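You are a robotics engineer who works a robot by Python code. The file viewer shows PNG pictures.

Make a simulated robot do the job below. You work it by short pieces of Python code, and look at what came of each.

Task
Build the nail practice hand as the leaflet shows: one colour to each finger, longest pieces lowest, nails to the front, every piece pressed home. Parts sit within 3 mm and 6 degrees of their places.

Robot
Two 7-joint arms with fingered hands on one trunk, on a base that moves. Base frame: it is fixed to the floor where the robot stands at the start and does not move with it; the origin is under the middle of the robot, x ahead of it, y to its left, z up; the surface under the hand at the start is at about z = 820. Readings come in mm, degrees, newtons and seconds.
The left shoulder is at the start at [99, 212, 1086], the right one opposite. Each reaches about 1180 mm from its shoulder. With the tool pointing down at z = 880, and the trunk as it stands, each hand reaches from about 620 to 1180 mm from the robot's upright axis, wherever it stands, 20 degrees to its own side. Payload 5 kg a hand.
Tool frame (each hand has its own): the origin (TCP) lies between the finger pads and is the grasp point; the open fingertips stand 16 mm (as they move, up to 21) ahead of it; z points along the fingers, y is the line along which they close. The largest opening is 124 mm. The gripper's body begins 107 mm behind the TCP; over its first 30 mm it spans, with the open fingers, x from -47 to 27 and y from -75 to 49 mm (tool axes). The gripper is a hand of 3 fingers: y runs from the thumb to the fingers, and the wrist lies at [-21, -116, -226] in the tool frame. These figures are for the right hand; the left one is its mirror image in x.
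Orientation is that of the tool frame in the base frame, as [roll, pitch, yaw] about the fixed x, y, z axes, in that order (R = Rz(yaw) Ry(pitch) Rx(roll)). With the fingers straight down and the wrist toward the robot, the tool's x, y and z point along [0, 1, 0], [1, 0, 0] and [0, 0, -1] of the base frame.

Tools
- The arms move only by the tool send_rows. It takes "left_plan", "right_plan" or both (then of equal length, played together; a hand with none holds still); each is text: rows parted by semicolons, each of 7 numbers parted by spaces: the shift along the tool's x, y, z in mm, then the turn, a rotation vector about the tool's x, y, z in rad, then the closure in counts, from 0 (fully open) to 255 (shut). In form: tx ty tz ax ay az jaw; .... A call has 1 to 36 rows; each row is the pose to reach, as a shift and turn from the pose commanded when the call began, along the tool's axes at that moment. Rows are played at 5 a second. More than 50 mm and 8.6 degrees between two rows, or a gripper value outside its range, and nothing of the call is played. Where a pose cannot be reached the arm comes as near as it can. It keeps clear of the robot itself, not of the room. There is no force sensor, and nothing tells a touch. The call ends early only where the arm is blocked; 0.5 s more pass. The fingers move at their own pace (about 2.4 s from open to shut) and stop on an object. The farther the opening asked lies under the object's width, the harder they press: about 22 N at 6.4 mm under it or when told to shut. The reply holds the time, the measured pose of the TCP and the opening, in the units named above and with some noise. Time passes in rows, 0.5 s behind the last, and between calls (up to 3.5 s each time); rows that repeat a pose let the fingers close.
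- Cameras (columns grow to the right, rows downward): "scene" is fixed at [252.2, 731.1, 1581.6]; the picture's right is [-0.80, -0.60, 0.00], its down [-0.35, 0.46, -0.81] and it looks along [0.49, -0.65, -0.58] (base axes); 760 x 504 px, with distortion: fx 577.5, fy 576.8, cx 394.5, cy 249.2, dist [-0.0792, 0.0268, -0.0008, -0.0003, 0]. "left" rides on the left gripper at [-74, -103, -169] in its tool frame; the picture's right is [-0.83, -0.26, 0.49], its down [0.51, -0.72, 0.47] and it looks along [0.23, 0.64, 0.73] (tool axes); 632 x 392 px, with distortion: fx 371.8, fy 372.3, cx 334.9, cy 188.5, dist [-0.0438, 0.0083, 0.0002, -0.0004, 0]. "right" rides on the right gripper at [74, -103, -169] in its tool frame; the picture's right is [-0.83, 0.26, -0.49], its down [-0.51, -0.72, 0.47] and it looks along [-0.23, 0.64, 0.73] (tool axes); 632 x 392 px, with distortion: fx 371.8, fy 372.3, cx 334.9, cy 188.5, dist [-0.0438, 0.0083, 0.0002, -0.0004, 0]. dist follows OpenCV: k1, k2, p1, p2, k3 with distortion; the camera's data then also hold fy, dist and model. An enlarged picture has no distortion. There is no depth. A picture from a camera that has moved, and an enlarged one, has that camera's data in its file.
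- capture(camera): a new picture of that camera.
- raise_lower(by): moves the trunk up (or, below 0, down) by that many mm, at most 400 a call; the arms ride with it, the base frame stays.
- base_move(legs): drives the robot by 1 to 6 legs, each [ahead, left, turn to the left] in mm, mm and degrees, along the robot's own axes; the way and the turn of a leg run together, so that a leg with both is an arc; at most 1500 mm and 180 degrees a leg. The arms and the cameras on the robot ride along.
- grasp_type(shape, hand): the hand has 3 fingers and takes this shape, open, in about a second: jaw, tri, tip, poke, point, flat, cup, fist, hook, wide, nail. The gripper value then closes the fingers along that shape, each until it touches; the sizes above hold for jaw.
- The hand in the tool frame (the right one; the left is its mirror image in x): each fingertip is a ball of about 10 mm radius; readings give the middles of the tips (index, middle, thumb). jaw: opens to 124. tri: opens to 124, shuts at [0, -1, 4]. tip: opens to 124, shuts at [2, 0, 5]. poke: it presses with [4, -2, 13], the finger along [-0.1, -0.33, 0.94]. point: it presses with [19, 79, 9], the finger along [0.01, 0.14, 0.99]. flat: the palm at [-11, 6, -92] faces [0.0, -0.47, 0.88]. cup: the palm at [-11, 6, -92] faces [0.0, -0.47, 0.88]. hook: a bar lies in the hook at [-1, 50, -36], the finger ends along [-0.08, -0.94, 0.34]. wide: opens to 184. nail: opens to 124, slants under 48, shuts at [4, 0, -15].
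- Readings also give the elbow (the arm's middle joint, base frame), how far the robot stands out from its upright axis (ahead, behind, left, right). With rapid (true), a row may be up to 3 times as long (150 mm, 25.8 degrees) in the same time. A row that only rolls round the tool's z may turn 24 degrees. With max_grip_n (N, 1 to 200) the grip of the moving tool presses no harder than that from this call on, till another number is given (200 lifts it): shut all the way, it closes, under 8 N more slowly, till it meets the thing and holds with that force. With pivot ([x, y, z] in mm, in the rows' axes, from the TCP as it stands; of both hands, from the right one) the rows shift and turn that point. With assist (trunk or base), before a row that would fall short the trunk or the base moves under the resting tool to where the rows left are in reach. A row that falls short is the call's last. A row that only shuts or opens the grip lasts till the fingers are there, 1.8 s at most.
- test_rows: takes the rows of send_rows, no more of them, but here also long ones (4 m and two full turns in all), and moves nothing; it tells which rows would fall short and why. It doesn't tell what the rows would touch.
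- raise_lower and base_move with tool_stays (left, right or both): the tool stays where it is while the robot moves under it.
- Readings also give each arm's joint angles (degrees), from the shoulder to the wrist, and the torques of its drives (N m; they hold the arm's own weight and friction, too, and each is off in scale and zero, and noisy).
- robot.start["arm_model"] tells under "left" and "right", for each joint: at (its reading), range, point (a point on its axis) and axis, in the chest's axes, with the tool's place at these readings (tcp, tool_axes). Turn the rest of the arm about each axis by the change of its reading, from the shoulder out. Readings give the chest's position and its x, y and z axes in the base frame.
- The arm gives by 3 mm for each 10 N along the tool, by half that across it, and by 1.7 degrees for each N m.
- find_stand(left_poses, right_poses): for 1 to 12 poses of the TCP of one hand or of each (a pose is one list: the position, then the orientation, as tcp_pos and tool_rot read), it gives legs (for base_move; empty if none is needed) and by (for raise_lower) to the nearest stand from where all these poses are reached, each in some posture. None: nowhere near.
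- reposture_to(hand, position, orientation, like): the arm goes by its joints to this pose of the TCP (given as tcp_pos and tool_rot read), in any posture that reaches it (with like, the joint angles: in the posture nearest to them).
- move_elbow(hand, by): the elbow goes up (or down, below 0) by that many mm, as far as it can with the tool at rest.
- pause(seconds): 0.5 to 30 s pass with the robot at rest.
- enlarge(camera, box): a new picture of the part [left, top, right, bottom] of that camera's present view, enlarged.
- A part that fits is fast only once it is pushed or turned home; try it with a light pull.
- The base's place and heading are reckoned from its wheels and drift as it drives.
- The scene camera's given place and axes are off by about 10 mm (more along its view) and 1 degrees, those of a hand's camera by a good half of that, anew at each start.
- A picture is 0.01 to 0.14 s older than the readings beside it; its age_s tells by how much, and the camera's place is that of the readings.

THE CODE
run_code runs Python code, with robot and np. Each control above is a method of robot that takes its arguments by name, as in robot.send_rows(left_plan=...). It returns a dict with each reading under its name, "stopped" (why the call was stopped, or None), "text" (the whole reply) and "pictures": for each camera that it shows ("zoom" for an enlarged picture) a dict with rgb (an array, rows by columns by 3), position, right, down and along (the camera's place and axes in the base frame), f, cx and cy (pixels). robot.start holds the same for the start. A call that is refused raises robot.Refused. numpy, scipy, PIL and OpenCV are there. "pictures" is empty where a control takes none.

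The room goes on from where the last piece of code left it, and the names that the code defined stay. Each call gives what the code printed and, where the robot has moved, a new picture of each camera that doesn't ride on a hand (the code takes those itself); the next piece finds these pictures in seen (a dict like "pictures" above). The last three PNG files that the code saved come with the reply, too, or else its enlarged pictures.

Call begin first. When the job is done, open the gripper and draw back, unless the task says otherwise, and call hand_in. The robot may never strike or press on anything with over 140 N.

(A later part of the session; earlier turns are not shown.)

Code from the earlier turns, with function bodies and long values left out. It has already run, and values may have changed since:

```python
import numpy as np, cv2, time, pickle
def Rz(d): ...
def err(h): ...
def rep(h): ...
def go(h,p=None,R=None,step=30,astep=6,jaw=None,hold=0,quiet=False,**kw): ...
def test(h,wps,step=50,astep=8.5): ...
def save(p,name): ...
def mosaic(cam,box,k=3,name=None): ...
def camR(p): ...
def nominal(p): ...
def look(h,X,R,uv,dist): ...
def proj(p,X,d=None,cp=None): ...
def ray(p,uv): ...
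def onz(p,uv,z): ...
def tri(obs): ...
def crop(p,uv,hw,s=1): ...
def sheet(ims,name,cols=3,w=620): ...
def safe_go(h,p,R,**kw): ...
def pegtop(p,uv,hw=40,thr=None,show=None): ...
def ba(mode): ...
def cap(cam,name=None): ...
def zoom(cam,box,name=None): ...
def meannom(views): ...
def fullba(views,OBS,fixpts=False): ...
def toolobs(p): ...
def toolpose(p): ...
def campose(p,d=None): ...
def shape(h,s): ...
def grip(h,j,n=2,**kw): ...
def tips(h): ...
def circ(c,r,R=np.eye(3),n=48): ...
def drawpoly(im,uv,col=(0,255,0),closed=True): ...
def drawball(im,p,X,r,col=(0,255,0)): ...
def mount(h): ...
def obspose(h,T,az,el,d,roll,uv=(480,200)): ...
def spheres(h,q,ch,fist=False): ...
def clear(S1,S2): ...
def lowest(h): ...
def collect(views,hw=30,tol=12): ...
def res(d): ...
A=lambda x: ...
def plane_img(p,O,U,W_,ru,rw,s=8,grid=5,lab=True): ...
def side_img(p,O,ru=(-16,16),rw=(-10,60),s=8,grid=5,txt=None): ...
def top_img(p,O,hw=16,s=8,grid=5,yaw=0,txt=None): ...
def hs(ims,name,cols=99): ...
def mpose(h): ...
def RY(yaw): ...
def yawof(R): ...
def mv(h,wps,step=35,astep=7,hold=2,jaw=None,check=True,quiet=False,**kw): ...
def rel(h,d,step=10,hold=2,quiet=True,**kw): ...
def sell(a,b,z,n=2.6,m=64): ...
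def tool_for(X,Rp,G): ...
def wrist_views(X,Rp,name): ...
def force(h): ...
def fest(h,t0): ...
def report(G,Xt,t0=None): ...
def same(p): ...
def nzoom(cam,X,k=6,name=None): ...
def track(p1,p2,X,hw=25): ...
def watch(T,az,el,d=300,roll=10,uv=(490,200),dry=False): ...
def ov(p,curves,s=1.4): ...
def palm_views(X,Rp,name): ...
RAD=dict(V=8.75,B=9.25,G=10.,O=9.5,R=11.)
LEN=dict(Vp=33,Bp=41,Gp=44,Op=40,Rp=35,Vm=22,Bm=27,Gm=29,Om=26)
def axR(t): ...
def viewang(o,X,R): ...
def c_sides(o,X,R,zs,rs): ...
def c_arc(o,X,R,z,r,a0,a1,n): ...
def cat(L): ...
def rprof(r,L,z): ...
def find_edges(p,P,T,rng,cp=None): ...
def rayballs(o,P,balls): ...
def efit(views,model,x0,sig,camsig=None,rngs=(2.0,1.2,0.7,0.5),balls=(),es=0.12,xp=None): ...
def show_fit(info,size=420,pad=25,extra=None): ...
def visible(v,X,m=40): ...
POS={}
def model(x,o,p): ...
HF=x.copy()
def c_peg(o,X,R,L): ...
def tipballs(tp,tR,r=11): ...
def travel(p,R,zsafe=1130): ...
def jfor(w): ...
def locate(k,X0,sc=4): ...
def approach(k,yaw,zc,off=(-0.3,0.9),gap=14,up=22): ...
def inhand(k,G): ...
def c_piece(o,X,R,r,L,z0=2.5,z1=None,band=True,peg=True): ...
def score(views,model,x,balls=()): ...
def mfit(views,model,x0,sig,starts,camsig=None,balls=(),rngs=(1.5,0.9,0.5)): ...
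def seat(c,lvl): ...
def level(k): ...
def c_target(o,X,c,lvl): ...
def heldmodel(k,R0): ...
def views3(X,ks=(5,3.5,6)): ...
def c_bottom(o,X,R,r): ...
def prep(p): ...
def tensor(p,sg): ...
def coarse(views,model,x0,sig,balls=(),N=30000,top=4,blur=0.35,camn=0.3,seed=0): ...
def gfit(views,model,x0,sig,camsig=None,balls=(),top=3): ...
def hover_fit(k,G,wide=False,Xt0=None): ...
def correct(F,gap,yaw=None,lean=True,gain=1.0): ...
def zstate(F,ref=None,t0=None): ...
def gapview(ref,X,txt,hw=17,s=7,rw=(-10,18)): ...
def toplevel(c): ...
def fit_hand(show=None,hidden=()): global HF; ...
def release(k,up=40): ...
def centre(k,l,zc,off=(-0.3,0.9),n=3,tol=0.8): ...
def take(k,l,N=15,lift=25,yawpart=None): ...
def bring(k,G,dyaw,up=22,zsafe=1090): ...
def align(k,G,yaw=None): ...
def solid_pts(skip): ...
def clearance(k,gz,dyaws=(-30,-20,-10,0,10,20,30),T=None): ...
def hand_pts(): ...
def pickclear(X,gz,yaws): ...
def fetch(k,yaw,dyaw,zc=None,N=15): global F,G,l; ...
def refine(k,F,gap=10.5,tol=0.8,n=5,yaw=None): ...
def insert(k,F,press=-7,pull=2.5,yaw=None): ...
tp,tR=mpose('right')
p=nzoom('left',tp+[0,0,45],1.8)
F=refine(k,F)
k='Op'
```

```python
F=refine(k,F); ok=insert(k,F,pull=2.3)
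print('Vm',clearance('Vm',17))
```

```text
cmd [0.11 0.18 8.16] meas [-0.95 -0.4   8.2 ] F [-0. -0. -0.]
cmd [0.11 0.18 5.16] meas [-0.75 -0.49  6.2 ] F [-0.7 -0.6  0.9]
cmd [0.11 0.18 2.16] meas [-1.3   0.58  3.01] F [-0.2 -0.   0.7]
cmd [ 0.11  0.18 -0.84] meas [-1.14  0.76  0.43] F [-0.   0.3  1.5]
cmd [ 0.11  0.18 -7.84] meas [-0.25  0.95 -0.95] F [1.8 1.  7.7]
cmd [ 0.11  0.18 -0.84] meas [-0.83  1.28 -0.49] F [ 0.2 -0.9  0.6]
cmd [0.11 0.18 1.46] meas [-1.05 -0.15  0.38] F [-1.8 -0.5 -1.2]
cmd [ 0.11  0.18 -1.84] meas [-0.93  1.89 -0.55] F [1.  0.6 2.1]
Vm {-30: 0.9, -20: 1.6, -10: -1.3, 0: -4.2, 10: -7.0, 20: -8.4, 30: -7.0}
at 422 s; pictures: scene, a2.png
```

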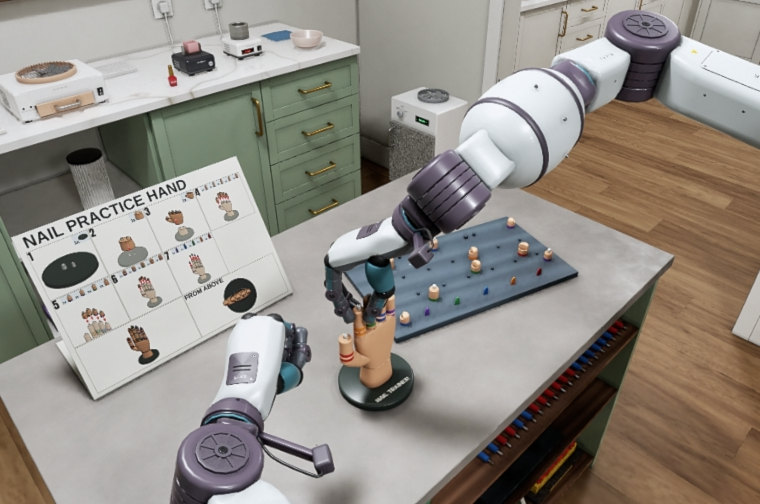

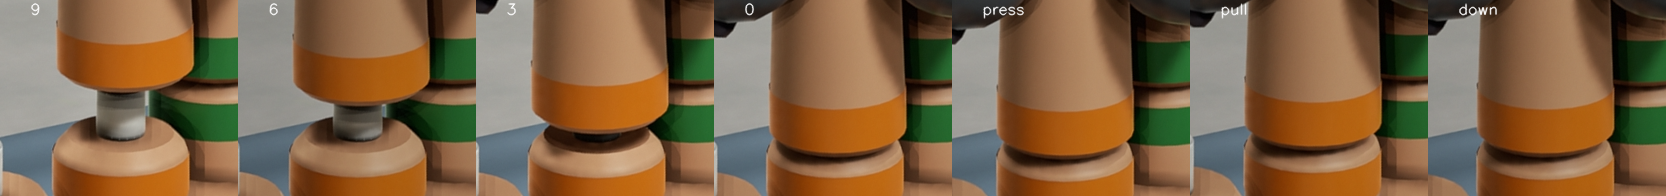

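```python
release(k); rel('right',[0,0,40],step=25,hold=0)
watch(seat('B',1)+[0,0,0],126,8,320,20)
k='Vm'; fetch(k,-25,-23,zc=15)
```

```text
seen [1.37 0.08 0.  ] arm err [-0.82 -1.2   0.71] inl 67
in tool [-1.64  3.25 19.51] want (-0.3, 0.9) 19.2 inl 78
hand [666.24 184.12 880.06  -7.7 ] moved [ 0.09  0.31 -0.14 -0.38] inl [116, 131]
in tool [-1.77  2.18 19.64]
in tool [ 0.84  1.43 19.98]
in tool [ 0.98  1.63 19.78]
width 3.8 [[12.8, 12.8, 5.1], [-12.2, 7.1, 4.7], [0.9, -15.4, 3.1]]
width 3.7
rel [ 2.51  1.84 23.21] +- [0.15 0.19 0.14] lean [ 2.84 -6.06] yaw -30.5 target off [ 0.13 -0.57 -0.79] G [ 1.84  1.28 18.52] inl [69, 85, 62]
rel [-1.74  1.38 13.3 ] +- [0.19 0.24 0.16] lean [0.36 0.38] yaw -30.7 target off [ 0.23 -0.41 -0.91] G [ 2.03  0.81 17.93] inl [73, 75, 41]
at 453 s; pictures: scene, a1.png
```

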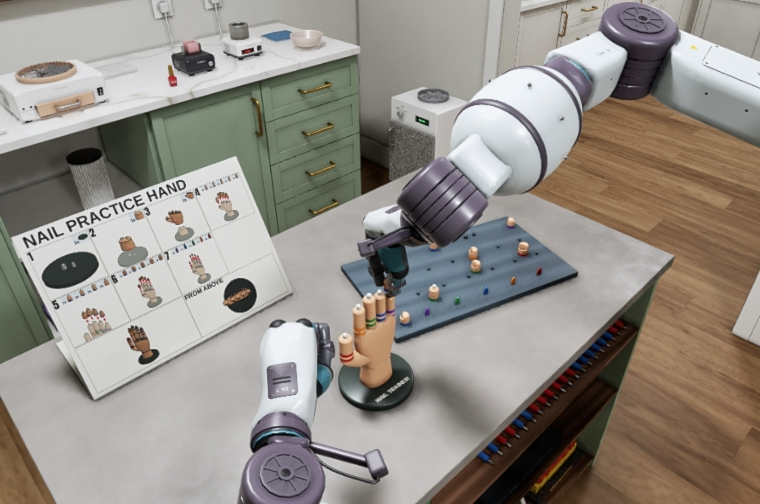

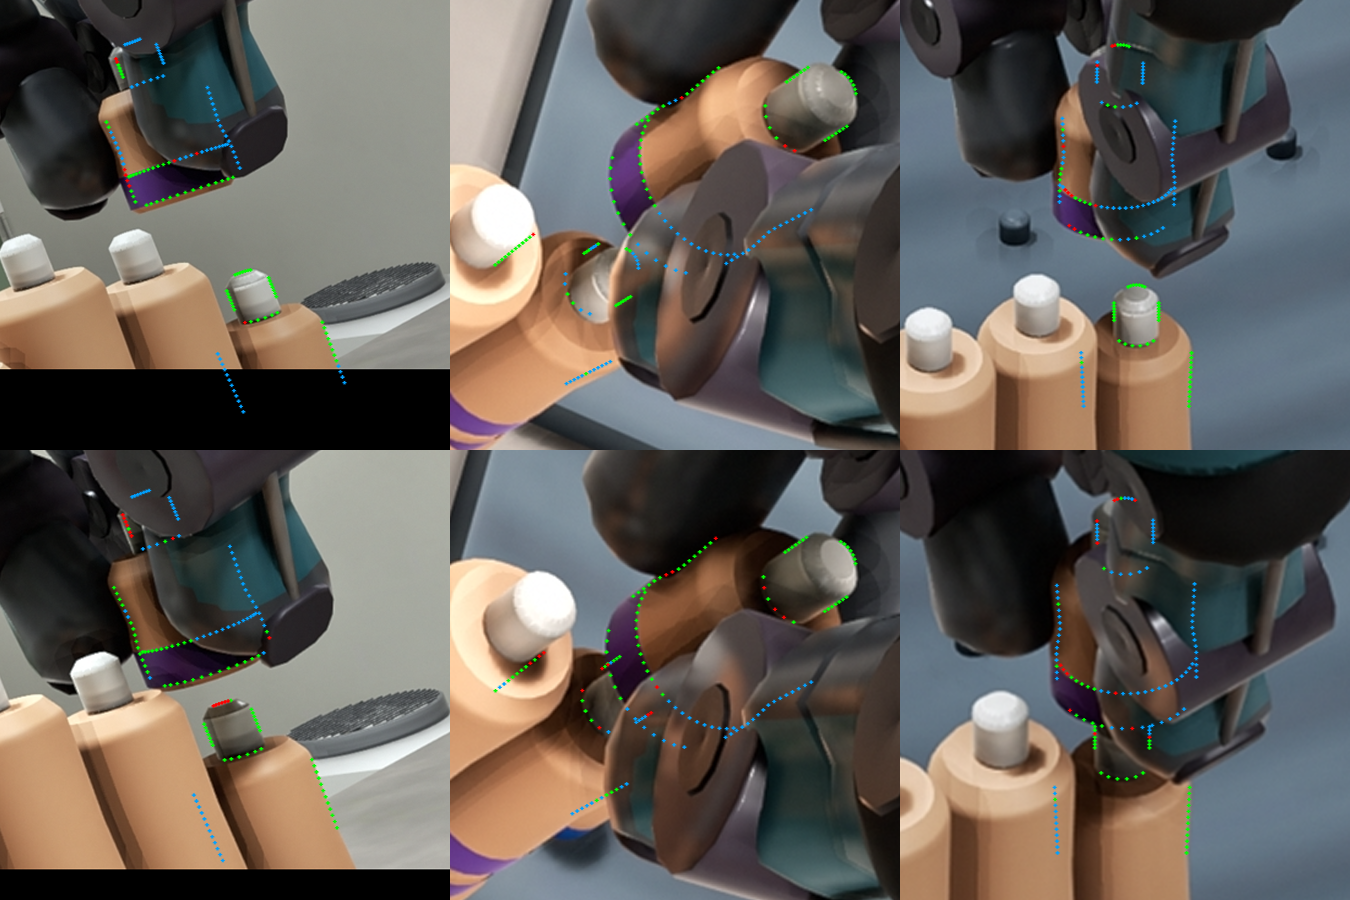

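```python
correct(F,12.5,gain=0.75); F=hover_fit(k,F['G'],wide=True)
ex=[(F['Xh']+circ([0,0,z],r_)@F['Rh'].T,(255,255,0)) for z,r_ in [(0,7.5),(LEN[k],5.75),(LEN[k]+8,2)]]
sheet(show_fit(F['info'],640,extra=ex),'a1.png',3,640)
print(tips('right'))
```

```text
rel [ 0.78  0.19 12.1 ] +- [0.16 0.21 0.14] lean [-1.15  1.43] yaw -30.7 target off [-0.46  0.7  -0.57] G [ 2.11  1.27 18.01] inl [83, 80, 63]
[[ 12.5  13.1   4.7]
 [-13.6   7.2   3.9]
 [  0.8 -13.9   3.9]]
at 454 s; pictures: scene, a1.png
```

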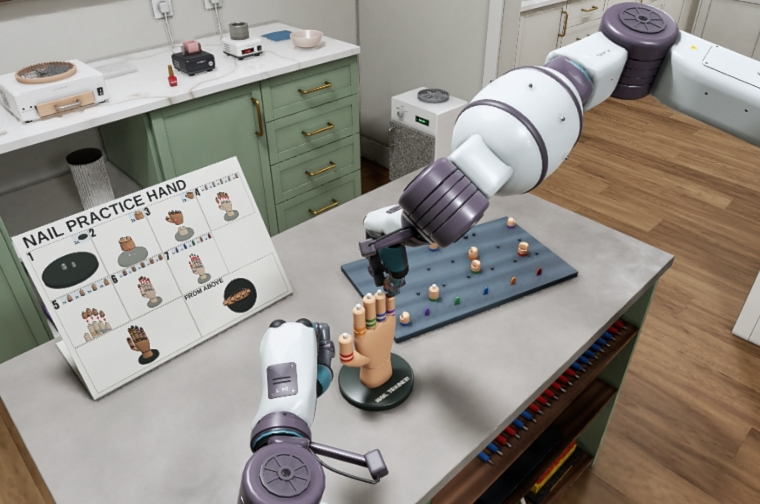

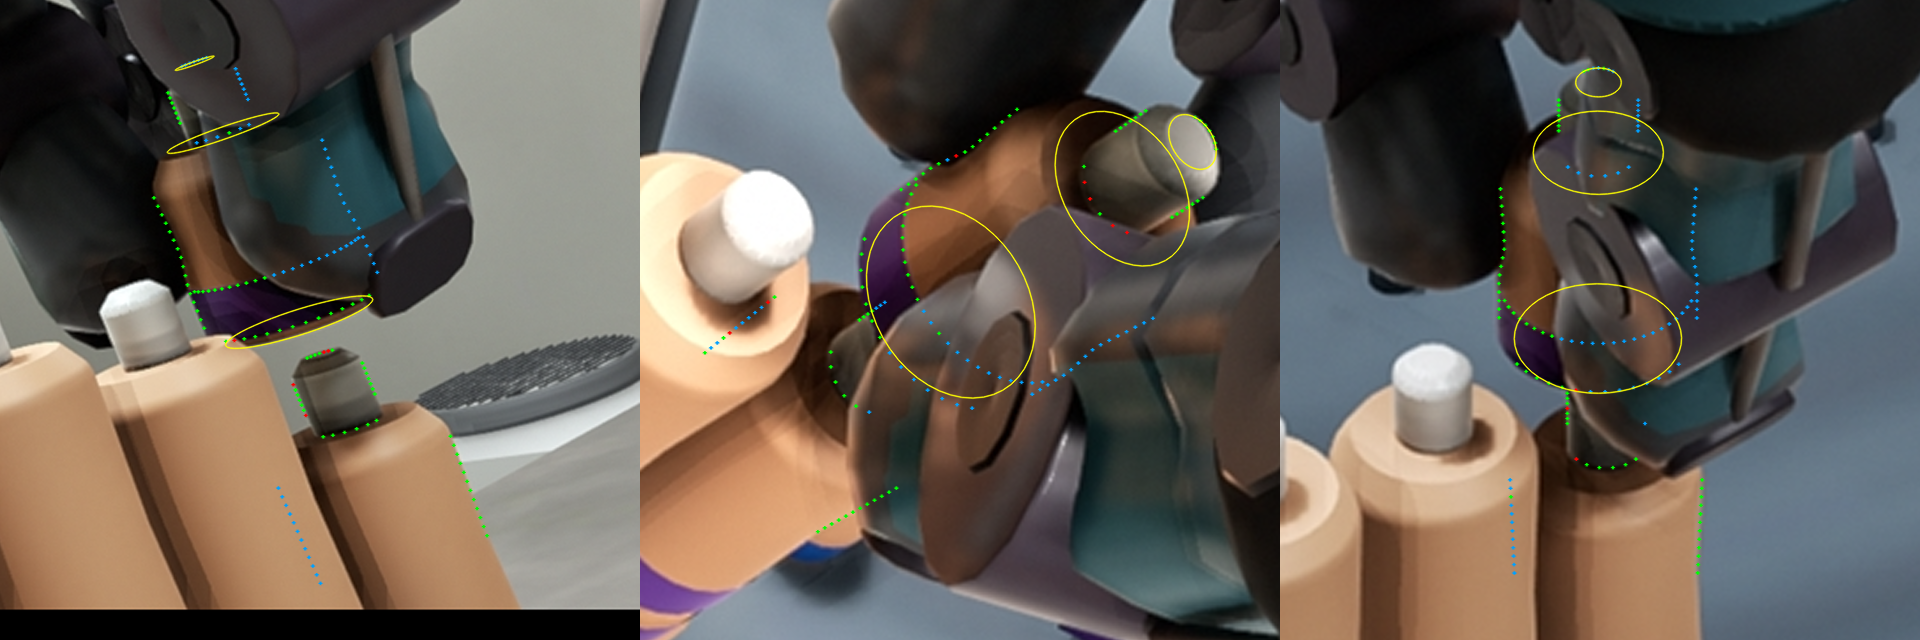

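```python
F=refine(k,F); sheet(show_fit(F['info'],450),'a1.png',3,450); ok=insert(k,F,pull=2.3)
```

```text
rel [-2.17  0.01 11.95] +- [0.19 0.22 0.13] lean [ 0.44 -0.92] yaw -30.6 target off [ 0.32 -0.51 -0.82] G [ 2.22  1.02 18.02] inl [66, 80, 53]
rel [ 0.69 -1.13 11.05] +- [0.2  0.25 0.14] lean [ 1.16 -1.31] yaw -30.6 target off [-0.08  0.06 -0.81] G [ 2.2   0.77 17.78] inl [69, 72, 39]
rel [ 2.07 -0.37  9.62] +- [0.19 0.24 0.17] lean [-1.78 -0.43] yaw -30.7 target off [-0.51  0.53 -0.52] G [ 2.48  1.7  18.05] inl [80, 70, 61]
rel [-0.05 -0.12 10.61] +- [0.17 0.23 0.17] lean [1.24 0.71] yaw -30.6 target off [-0.57  0.56 -0.62] G [ 2.23  1.13 17.83] inl [73, 73, 63]
cmd [ 0.27 -0.3   8.77] meas [-0.56 -0.36  8.26] F [-0. -0. -0.]
cmd [ 0.27 -0.3   5.77] meas [-0.87  0.74  5.92] F [-0.7  0.4  0.6]
cmd [ 0.27 -0.3   2.77] meas [-0.21 -0.77  4.02] F [-1.1  0.3  0.8]
cmd [ 0.27 -0.3  -0.23] meas [-1.05  0.75  1.34] F [-0.2 -0.3  0.2]
cmd [ 0.27 -0.3  -7.23] meas [-0.25  0.24 -1.68] F [ 0.6 -0.9  8.5]
cmd [ 0.27 -0.3  -0.23] meas [-0.11  0.46  0.11] F [-0.5  1.1 -0.6]
cmd [ 0.27 -0.3   2.07] meas [-1.08  1.11  0.61] F [-0.7  0.4 -2.5]
cmd [ 0.27 -0.3  -1.23] meas [0.03 0.56 0.41] F [-1.  -0.2  1.2]
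at 467 s; pictures: scene, a1.png, a2.png
```

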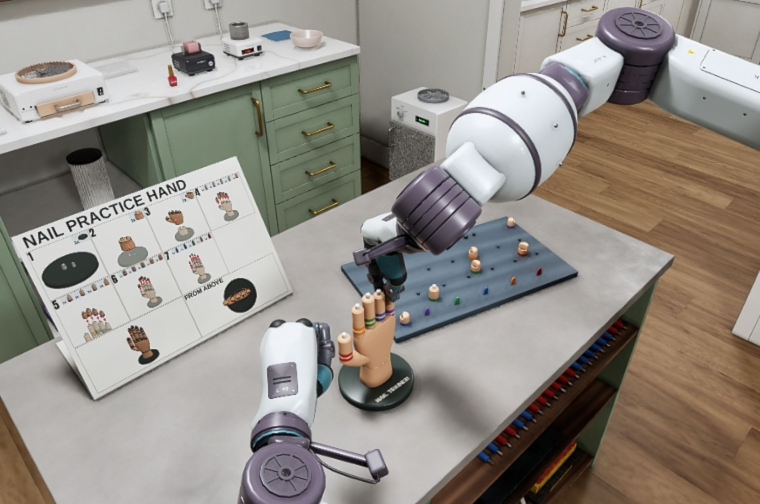

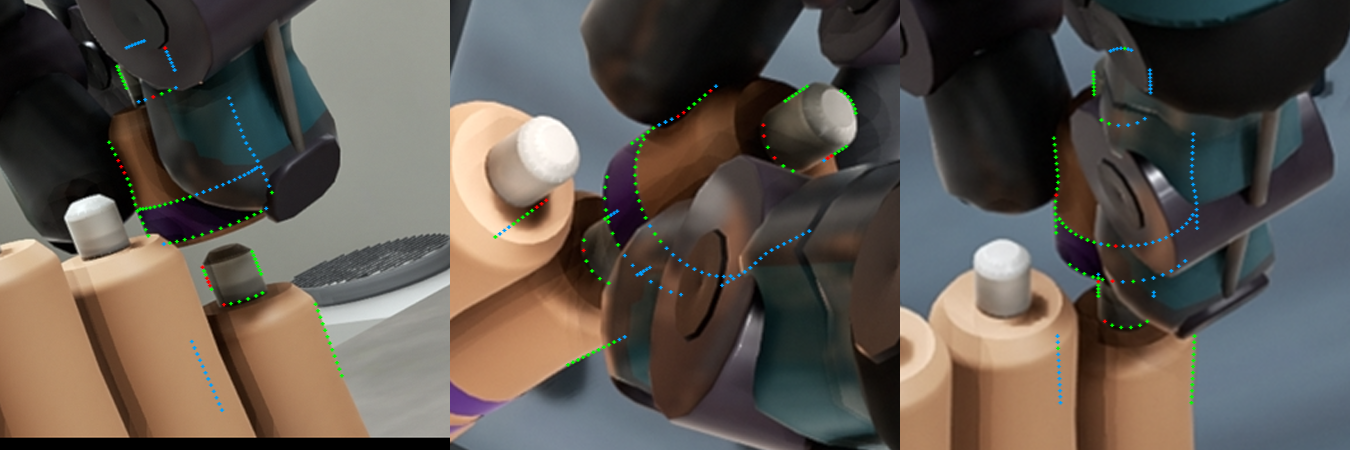

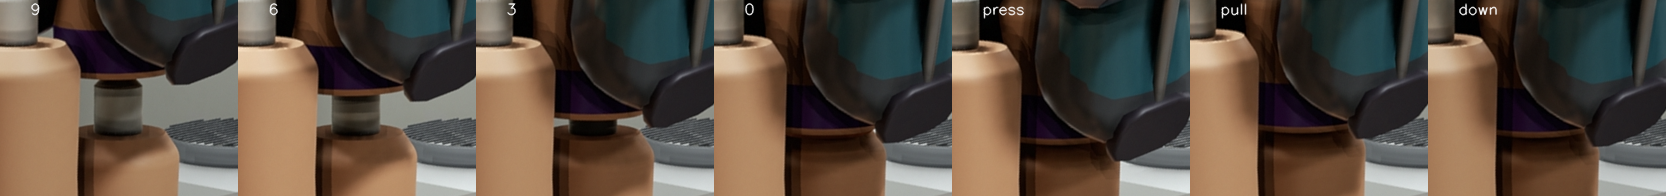

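```python
release(k)
k='Bm'; cl=clearance(k,23.5); print(cl)
watch(seat('B',1)+[0,5,12],118,12,320,20)
fetch(k,-15,8,zc=19.5)
```

```text
{-30: -2.8, -20: -0.8, -10: 1.4, 0: 3.5, 10: 1.0, 20: -1.2, 30: -3.0}
seen [ 0.64 -0.13  0.  ] arm err [-1.17  0.53  1.58] inl 77
in tool [-0.48  1.53 24.45] want (-0.3, 0.9) 23.7 inl 98
hand [666.53 183.24 880.04  -8.56] moved [ 0.29 -0.88 -0.16 -0.86] inl [95, 121]
width 9.4 [[11.6, 10.5, 4.8], [-13.4, 9.7, 4.6], [0.2, -15.7, 2.6]]
width 9.4
rel [-1.93  0.94 23.35] +- [0.13 0.14 0.13] lean [3.23 1.63] yaw -0.8 target off [-0.21  0.04 -1.22] G [ 0.05 -0.17 23.85] inl [100, 103, 92]
rel [ 0.52 -0.45 13.68] +- [0.13 0.13 0.12] lean [-0.39 -0.45] yaw -0.7 target off [-0.72 -0.27 -1.26] G [ 0.1  -0.04 24.15] inl [96, 98, 42]
at 495 s; pictures: scene, a1.png
```

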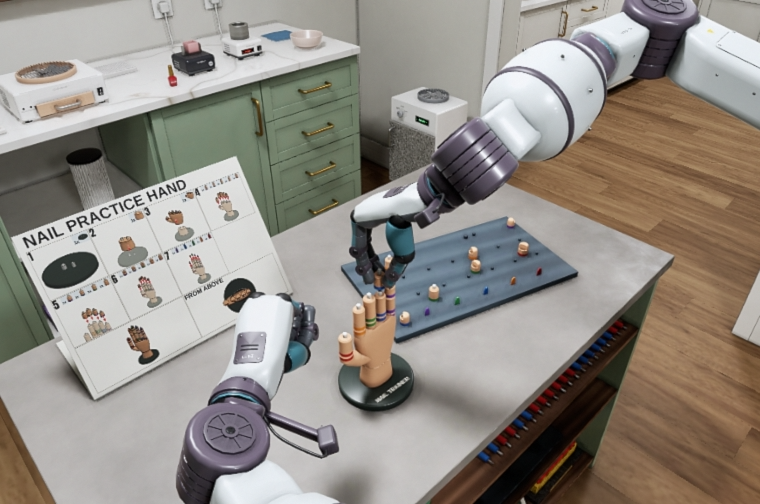

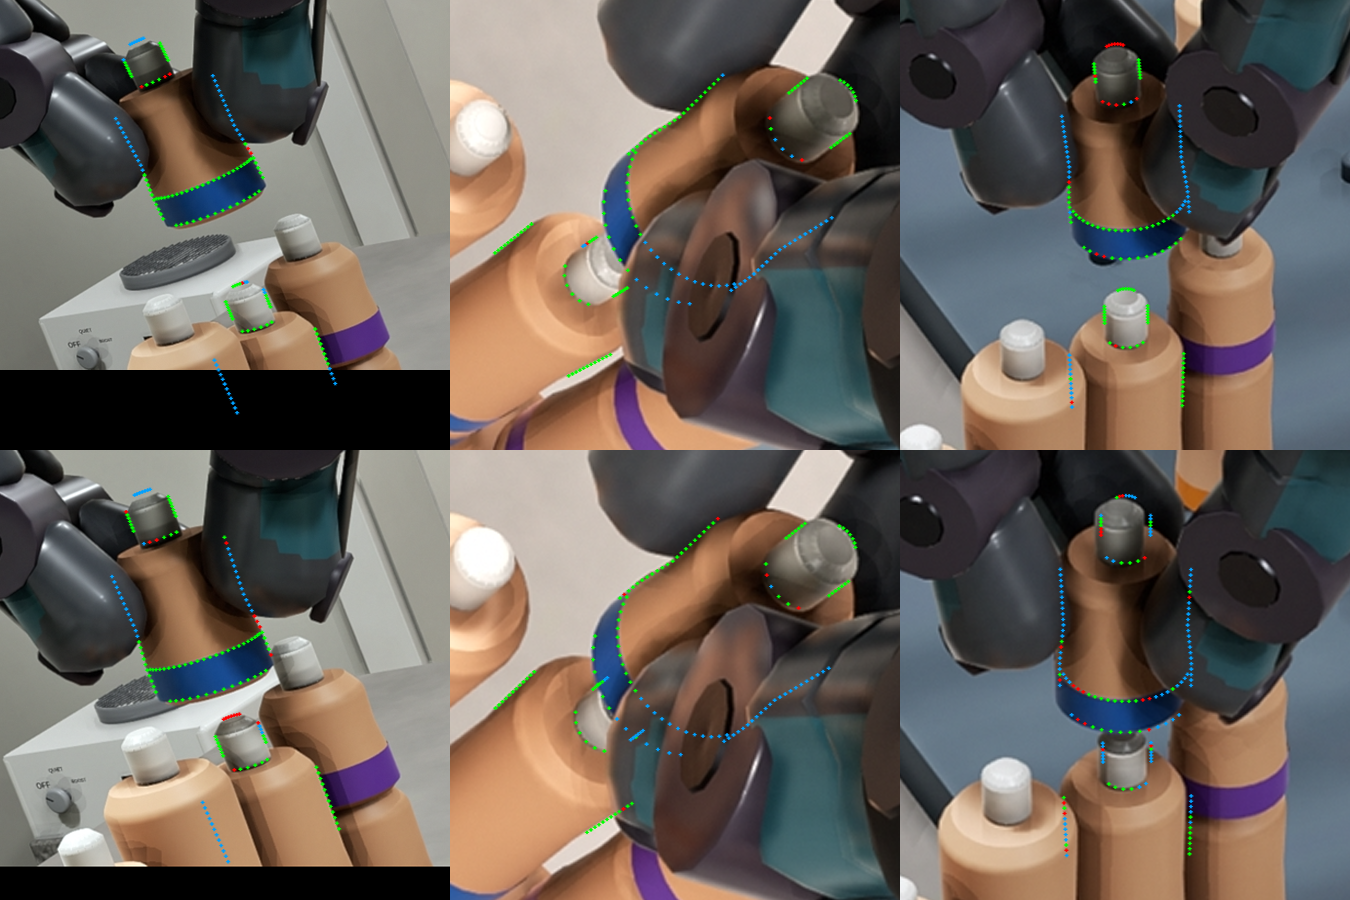

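```python
def c_peg(o,X,R,L):
    zs=np.linspace(L+2.5,L+5.8,7)
    return cat([c_sides(o,X,R,zs,3.5+0*zs),c_arc(o,X,R,L+7.65,2.0,140,220,7),c_arc(o,X,R,L+0.1,3.5,-50,50,6)])
correct(F,12.5,yaw=HF[3]+1,gain=0.75); F=hover_fit(k,F['G'])
F=refine(k,F); sheet(show_fit(F['info'],450),'a1.png',3,450); ok=insert(k,F,pull=2.3)
```

```text
rel [ 1.24  0.55 11.96] +- [0.13 0.14 0.1 ] lean [-0.4   0.25] yaw -7.2 target off [-0.3   0.12 -1.02] G [ 0.5  -0.65 23.19] inl [106, 91, 93]
rel [ 0.22  0.46 10.6 ] +- [0.13 0.15 0.14] lean [ 0.17 -0.25] yaw -7.3 target off [-0.63  0.4  -0.8 ] G [ 0.49 -0.77 23.17] inl [103, 86, 95]
cmd [-0.11 -0.57  8.43] meas [-0.88 -0.13  8.18] F [-0. -0. -0.]
cmd [-0.11 -0.57  5.43] meas [-0.96  0.07  5.26] F [0.3 0.1 0.2]
cmd [-0.11 -0.57  2.43] meas [-0.46 -0.6   1.85] F [-0.3 -0.5  0.5]
cmd [-0.11 -0.57 -0.57] meas [-0.46  0.23 -0.25] F [ 0.2 -0.1  0.2]
cmd [-0.11 -0.57 -7.57] meas [-1.07  0.3  -1.04] F [4.7 1.  7.4]
cmd [-0.11 -0.57 -0.57] meas [-1.08 -0.47 -0.7 ] F [ 0.2 -0.3  0.4]
cmd [-0.11 -0.57  1.73] meas [-0.59 -0.2   1.91] F [-1.   0.7 -1.8]
cmd [-0.11 -0.57 -1.57] meas [ 0.03 -0.41 -0.18] F [-1.3 -0.6  2.6]
at 507 s; pictures: scene, a1.png, a2.png
```

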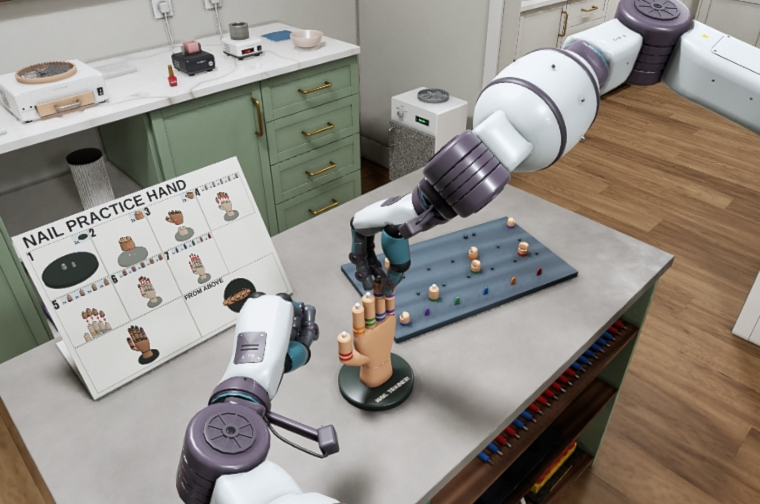

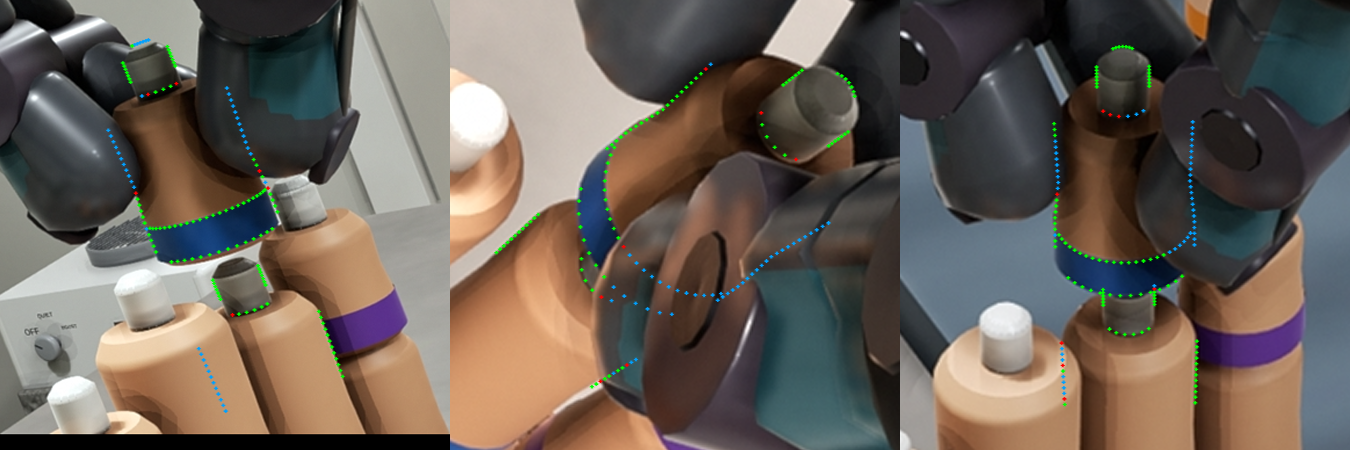

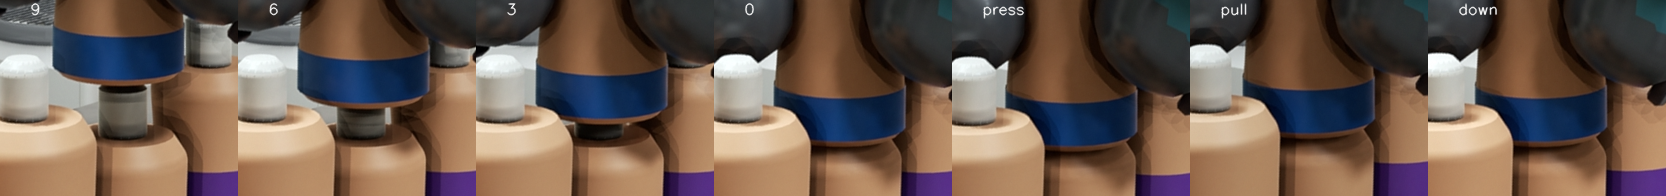

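```python
release(k)
k='Gm'; cl=clearance(k,25,(0,10,15,20,25,30)); print(cl, pickclear(POS[k],25,[-20,0,15]))
fetch(k,5,max(cl,key=cl.get),zc=21)
```

```text
{0: -2.3, 10: 0.4, 15: 1.8, 20: 3.2, 25: 4.0, 30: 2.8} {-20: (68, 33, 0), 0: (109, 37, 0), 15: (142, 38, 0)}
seen [ 1.03 -0.23  0.  ] arm err [ 1.43 -0.65  2.32] inl 81
in tool [-1.63  2.66 25.12] want (-0.3, 0.9) 25.2 inl 105
hand [666.02 183.78 880.15  -8.87] moved [-0.51  0.54 -0.05 -0.32] inl [65, 137]
in tool [-0.9   2.37 26.11]
in tool [-0.14  0.5  24.15]
width 8.5 [[12.3, 10.2, 4.9], [-11.7, 11.9, 4.7], [0.3, -18.2, 3.3]]
width 8.6
rel [ 0.74 -0.78 23.17] +- [0.15 0.11 0.14] lean [1.4  3.05] yaw 16.1 target off [ 0.34 -0.33 -0.93] G [-2.78 -0.19 24.37] inl [48, 105, 116]
rel [-0.62 -1.65 12.25] +- [0.13 0.12 0.2 ] lean [-0.54  0.06] yaw 16.1 target off [ 0.25 -0.57 -0.74] G [-2.83 -0.22 24.34] inl [87, 74, 106]
at 532 s; pictures: scene, a1.png
```

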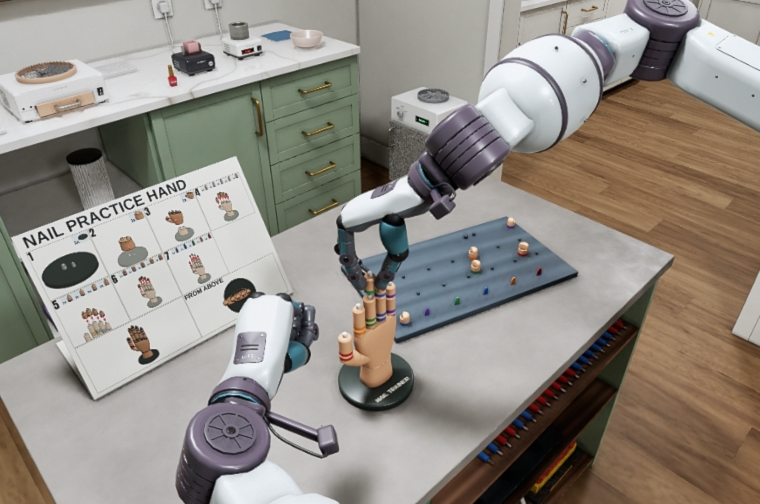

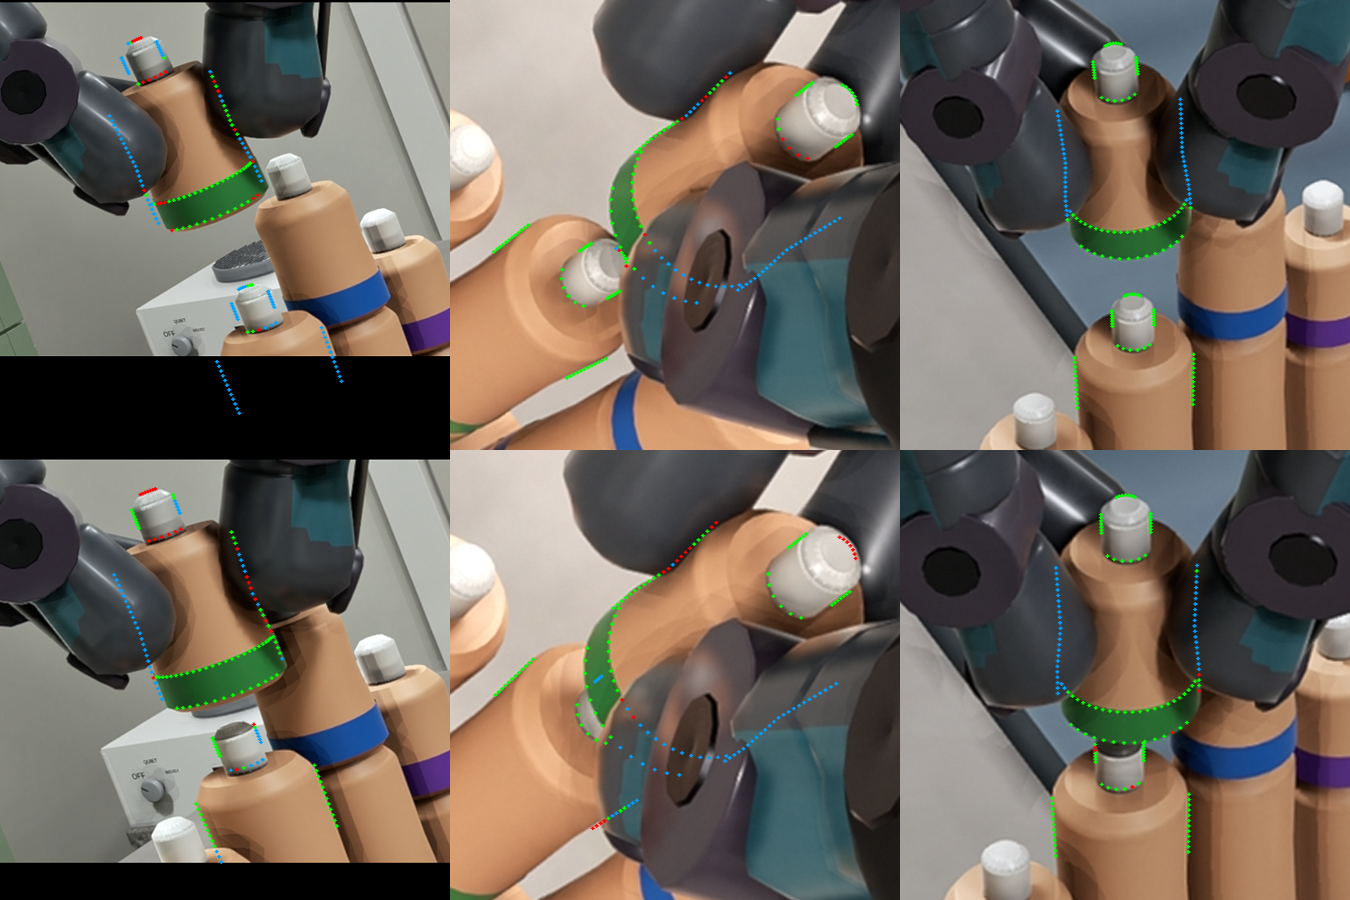

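```python
lib = r'''
def preshift(Vs,curves,balls,sigs=(0.8,0.4,0.4)):
    out=[]
    for p,sg in zip(Vs,sigs):
        o,R=campose(p)
        m=lambda x,o_,p_:(lambda c:(c[0]+R[:,0]*x[0]+R[:,1]*x[1],c[1]))(curves(o_,p_))
        d=coarse([p],m,[0,0],[sg,sg],balls,N=1500,top=1,blur=0.2)[0]
        out.append(-(R[:,0]*d[0]+R[:,1]*d[1]))
    return out
def efit2(Vs,model,x0,sig,camsig,rngs,balls,xp):
    sh=preshift(Vs,lambda o,p:model(x0,o,p),balls); W=[]
    for p,s in zip(Vs,sh):
        o,R=campose(p); prep(p); q=dict(p); q['cp']=(o+s,R); q['key']=p['key']; W.append(q)
    x,cov,info=efit(W,model,x0,sig,camsig,rngs,balls,xp=xp)
    return x,cov,info
def hover_fit(k,G,wide=False,Xt0=None):
    c=k[0]; lvl=level(k); Xt0=seat(c,lvl)-[0,0,0.7] if Xt0 is None else Xt0
    tp,tR=mpose('right'); X0=tp+tR@G['p']; R0=tR@G['R']
    Vs=views3(X0+[0,0,2],(4.0,3.2,6)); B=tipballs(tp,tR,8)
    for i,p in enumerate(Vs): p['key']=i
    hm=heldmodel(k,R0); n=6 if k[1]=='t' else 5
    x0=np.r_[X0,np.zeros(n-3)]
    if wide:
        xh,_,_=gfit(Vs,hm,x0,[1.5,1.5,1.5,3,3,5][:n],[.6,.3,.4],B,top=2)
    else: xh=x0+coarse(Vs,hm,x0,[.6,.6,.6,.6,.6,.6][:n],B,N=6000,top=1)[0]
    Bt=B+[(xh[:3]+[0,0,z],RAD[c]) for z in (6,10,15)]
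    tm=lambda x,o,p:c_target(o,x,c,lvl)
    xt=Xt0+coarse(Vs,tm,Xt0,[.7,.7,.5],Bt,N=6000,top=1)[0]
    keep={}
    def model(x,o,p):
        P,T=tm(x[n:],o,p); key=p['key']
        if key not in keep: keep[key]=~rayballs(o,P,Bt)
        return cat([hm(x[:n],o,p),(P[keep[key]],T[keep[key]])])
    x,cov,info=efit2(Vs,model,np.r_[xh,xt],[2,2,2,4,4,6][:n]+[1,1,.7],[.7,.5,.4],(0.9,0.6,0.45),B,np.r_[x0,Xt0])
    Xh=x[:3]; Rh=axR(x[3:5])@R0@(Rz(x[5]) if n>5 else np.eye(3)); Xt=x[n:]
    tp2=tp+(info[1]['cp'][0]-campose(Vs[1])[0])
    G2=dict(p=tR.T@(Xh-tp2),R=tR.T@Rh)
    D=np.zeros((3,n+3)); D[:,:3]=np.eye(3); D[:,n:]=-np.eye(3)
    print('rel',Xh-Xt,'+-',np.sqrt(np.diag(D@cov@D.T)),'lean',Rh[:2,2]*57.3,'yaw %.1f'%np.degrees(np.arctan2(Rh[1,0],Rh[0,0])),'target off',Xt-Xt0,'G',G2['p'],'inl',[int(f['inl'].sum()) for f in info])
    return dict(G=G2,Xh=Xh,Rh=Rh,Xt=Xt,info=info)
'''
open('lib23.py','w').write(lib); exec(lib)
F=refine(k,F); sheet(show_fit(F['info'],450),'a1.png',3,450); ok=insert(k,F,pull=2.3)
```

```text
rel [-1.49  0.61 11.69] +- [0.11 0.12 0.12] lean [0.89 0.06] yaw 16.1 target off [-0.28 -1.08 -0.93] G [-2.52 -0.6  23.87] inl [117, 72, 103]
rel [ 2.33  0.31 11.1 ] +- [0.13 0.12 0.25] lean [-0.01 -0.47] yaw 16.1 target off [-0.63 -0.3  -0.6 ] G [-2.65 -0.27 24.47] inl [93, 74, 62]
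rel [ 0.3  -0.62 10.38] +- [0.13 0.12 0.16] lean [0.09 0.22] yaw 16.1 target off [-1.   -0.18 -0.73] G [-2.86  0.07 25.03] inl [102, 77, 84]
cmd [ 0.2  -0.54  6.92] meas [ 0.44 -1.08  8.52] F [-0. -0. -0.]
cmd [ 0.2  -0.54  3.92] meas [-0.27 -0.31  5.72] F [0.4 0.8 1.9]
cmd [ 0.2  -0.54  0.92] meas [ 0.19 -0.13  5.39] F [0.7 0.2 5.8]
cmd [ 0.2  -0.54 -2.08] meas [-0.2   0.6   5.22] F [1.8 1.6 7.8]
BLOCKED
at 538 s; pictures: scene, a1.png, a2.png
```

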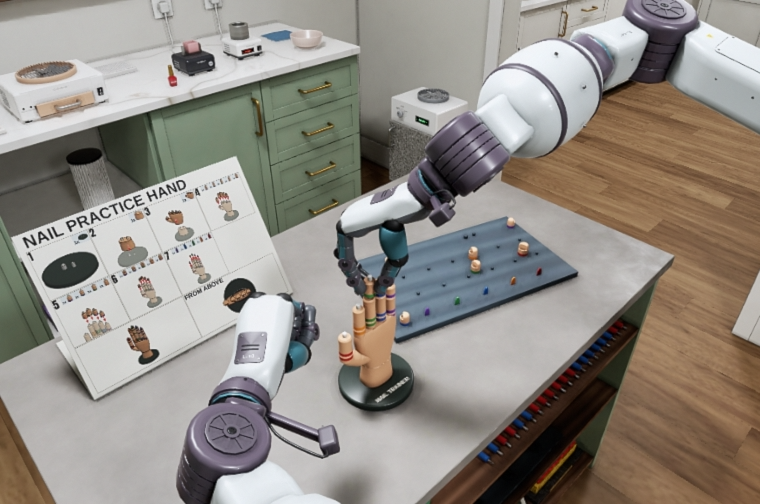

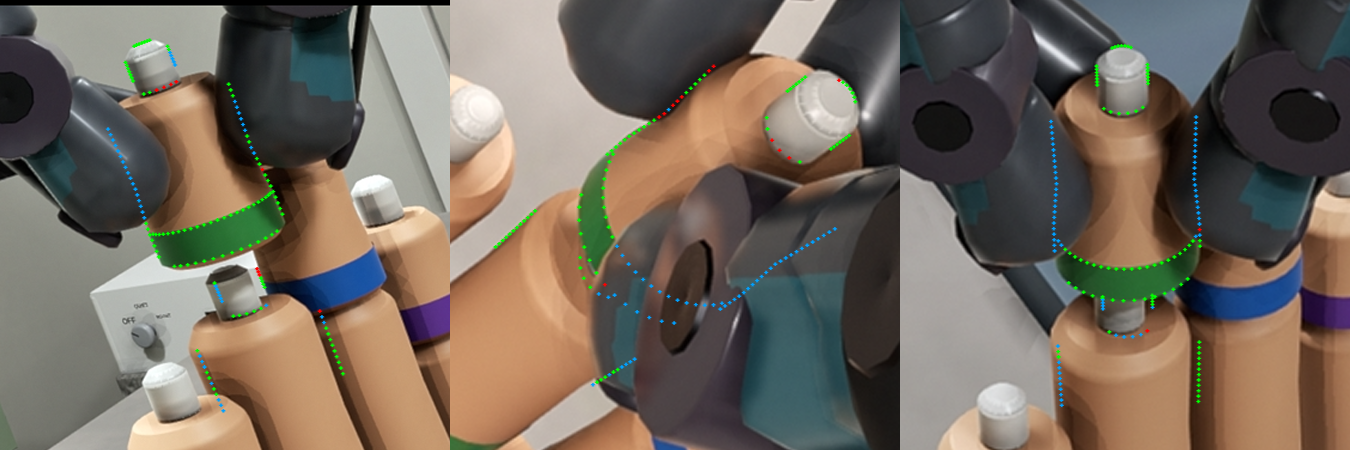

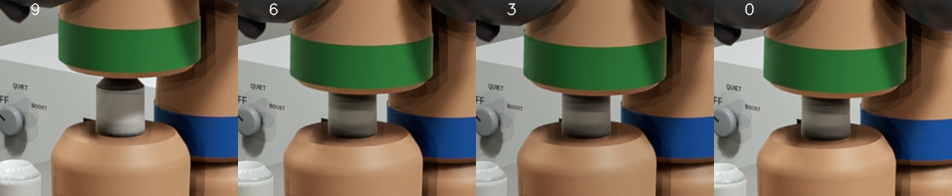

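```python
lib = r'''
def hover_fit(k,G,wide=False,Xt0=None):
    c=k[0]; lvl=level(k); ts=0.8 if Xt0 is None else 0.25
    Xt0=seat(c,lvl)-[0,0,0.7] if Xt0 is None else Xt0
    tp,tR=mpose('right'); X0=tp+tR@G['p']; R0=tR@G['R']
    Vs=views3((X0+Xt0)/2+[0,0,8],(3.7,3.0,6)); B=tipballs(tp,tR,8)
    for i,p in enumerate(Vs): p['key']=i
    hm=heldmodel(k,R0); n=6 if k[1]=='t' else 5
    x0=np.r_[X0,np.zeros(n-3)]
    if wide:
        xh,_,_=gfit(Vs,hm,x0,[1.5,1.5,1.5,3,3,5][:n],[.6,.3,.4],B,top=2)
    else: xh=x0
    Bt=B+[(xh[:3]+[0,0,z],RAD[c]) for z in (6,10,15)]
    tm=lambda x,o,p:c_target(o,x,c,lvl)
    keep={}
    def model(x,o,p):
        P,T=tm(x[n:],o,p); key=p['key']
        if key not in keep: keep[key]=~rayballs(o,P,Bt)
        return cat([hm(x[:n],o,p),(P[keep[key]],T[keep[key]])])
    best=None
    sh=preshift(Vs,lambda o,p:tm(Xt0,o,p),Bt,(0.8,0.5,0.3))
    W=[]
    for p,s in zip(Vs,sh):
        o,R=campose(p); q=dict(p); q['cp']=(o+s,R); W.append(q)
    starts=[]
    if ts>0.5: starts+=[(Vs,xh+coarse(Vs,hm,xh,[.5]*n,B,N=6000,top=1)[0],Xt0+d) for d in coarse(Vs,tm,Xt0,[.7,.7,.5],Bt,N=6000,top=2)]
    else: starts+=[(Vs,xh+coarse(Vs,hm,xh,[.6]*n,B,N=6000,top=1)[0],Xt0)]
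    starts+=[(W,xh+coarse(W,hm,xh,[.8,.8,.8,.6,.6,.6][:n],B,N=6000,top=1)[0],Xt0)]
    for U,a,b in starts:
        x,cov,info=efit2(U,model,np.r_[a,b],[2,2,2,4,4,6][:n]+[ts,ts,ts],[.7,.5,.3],(0.9,0.6,0.45),B,np.r_[x0,Xt0])
        sc=sum((f['w']*np.exp(-0.5*(f['e']/0.2)**2)).sum() for f in info)
        if best is None or sc>best[0]: best=(sc,x,cov,info)
    sc,x,cov,info=best
    Xh=x[:3]; Rh=axR(x[3:5])@R0@(Rz(x[5]) if n>5 else np.eye(3)); Xt=x[n:]
    tp2=tp+(info[1]['cp'][0]-campose(Vs[1])[0])
    G2=dict(p=tR.T@(Xh-tp2),R=tR.T@Rh)
    D=np.zeros((3,n+3)); D[:,:3]=np.eye(3); D[:,n:]=-np.eye(3)
    print('rel',Xh-Xt,'+-',np.sqrt(np.diag(D@cov@D.T)),'lean',Rh[:2,2]*57.3,'yaw %.1f'%np.degrees(np.arctan2(Rh[1,0],Rh[0,0])),'target off',Xt-Xt0,'G',G2['p'],'inl',[int(f['inl'].sum()) for f in info])
    return dict(G=G2,Xh=Xh,Rh=Rh,Xt=Xt,info=info)
def align(k,G,yaw=None):
    F=hover_fit(k,G,wide=True); ims=show_fit(F['info'],450)
    if np.linalg.norm(F['Rh'][:2,2])>np.radians(12): print('LEAN too big'); sheet(ims,'a1.png',3,450); return F
    correct(F,13,yaw,gain=0.85); F=hover_fit(k,F['G'],Xt0=F['Xt'])
    F=refine(k,F)
    sheet(ims+show_fit(F['info'],450),'a1.png',3,450)
    return F
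def refine(k,F,gap=11,tol=0.8,n=5,yaw=None):
    for i in range(n):
        d=F['Xh']-F['Xt']; ln=np.linalg.norm(F['Rh'][:2,2])
        if np.linalg.norm(d[:2])<tol and d[2]<gap+3.5 and ln<0.028: break
        correct(F,max(gap,d[2]-0.7) if d[2]<gap+4 else gap+1.5,yaw,lean=ln>0.02,gain=0.6); F=hover_fit(k,F['G'],Xt0=F['Xt'])
    return F
'''
open('lib24.py','w').write(lib); exec(lib)
rel('right',[0,0,10],step=2); rel('right',[0,0,14],step=5); rel('right',[0,0,-2],step=2,hold=3)
F=align(k,F['G'])
```

```text
rel [-0.93  0.37 21.96] +- [0.12 0.1  0.11] lean [-0.84 -0.87] yaw 16.1 target off [ 0.45 -0.56 -0.53] G [-2.46 -0.26 24.  ] inl [102, 92, 111]
rel [-0.55 -0.48 12.37] +- [0.1  0.11 0.12] lean [ 0.02 -0.21] yaw 16.0 target off [ 0.07 -0.13  0.02] G [-2.53 -0.22 24.14] inl [104, 78, 103]
at 544 s; pictures: scene, a1.png
```

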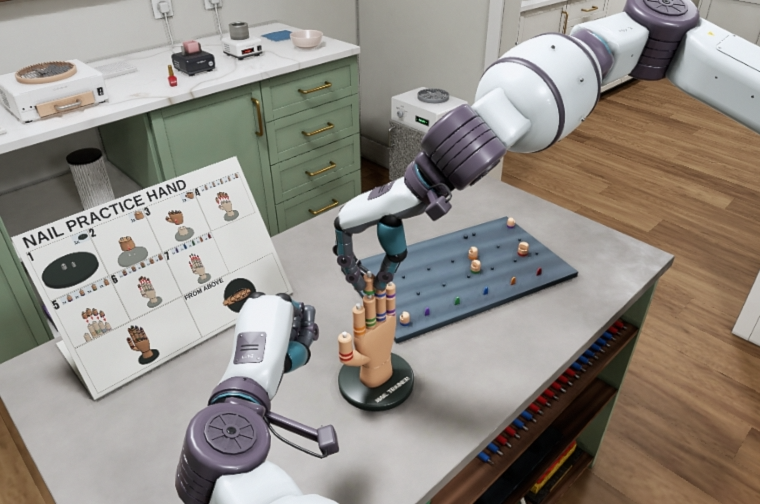

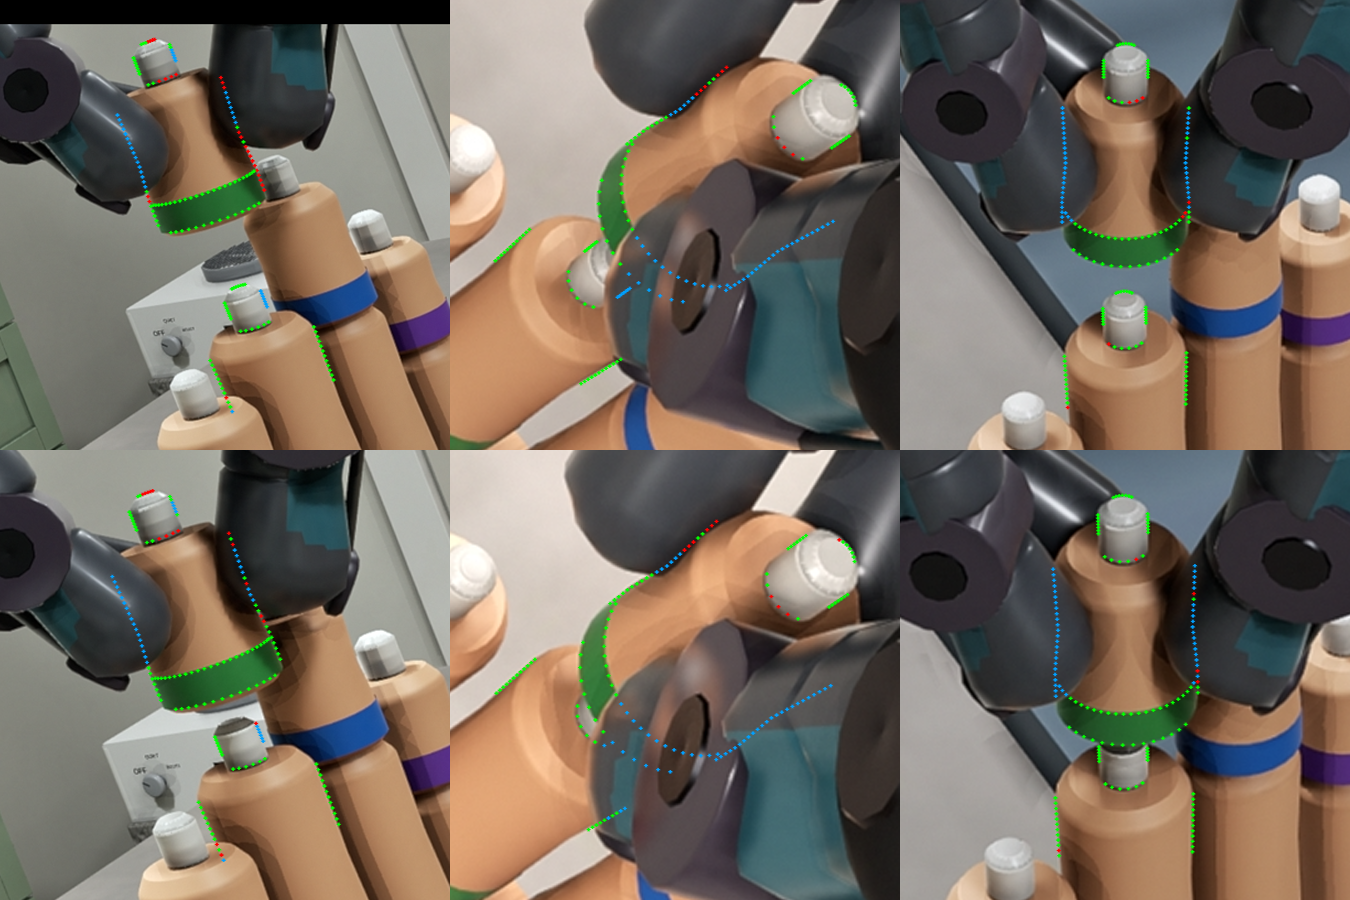

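```python
ok=insert(k,F,pull=2.3)
```

```text
cmd [-0.66  0.1   8.26] meas [-0.35  1.59  7.89] F [-0. -0. -0.]
cmd [-0.66  0.1   5.26] meas [-1.73  0.14  5.74] F [ 0.  -0.7  1.1]
cmd [-0.66  0.1   2.26] meas [-0.47  0.28  2.45] F [0.3 0.3 0.1]
cmd [-0.66  0.1  -0.74] meas [-0.37  0.94  0.01] F [-0.2 -0.3  1. ]
cmd [-0.66  0.1  -7.74] meas [-0.33  0.63 -1.92] F [3.1 1.7 7.4]
cmd [-0.66  0.1  -0.74] meas [-1.45  1.12 -0.57] F [-1.  -0.4  2.1]
cmd [-0.66  0.1   1.56] meas [-0.38 -0.07  1.57] F [-0.3 -0.1 -1.8]
cmd [-0.66  0.1  -1.74] meas [-0.6   0.34 -1.28] F [-0.1  0.7 -0.2]
at 554 s; pictures: scene, a2.png
```

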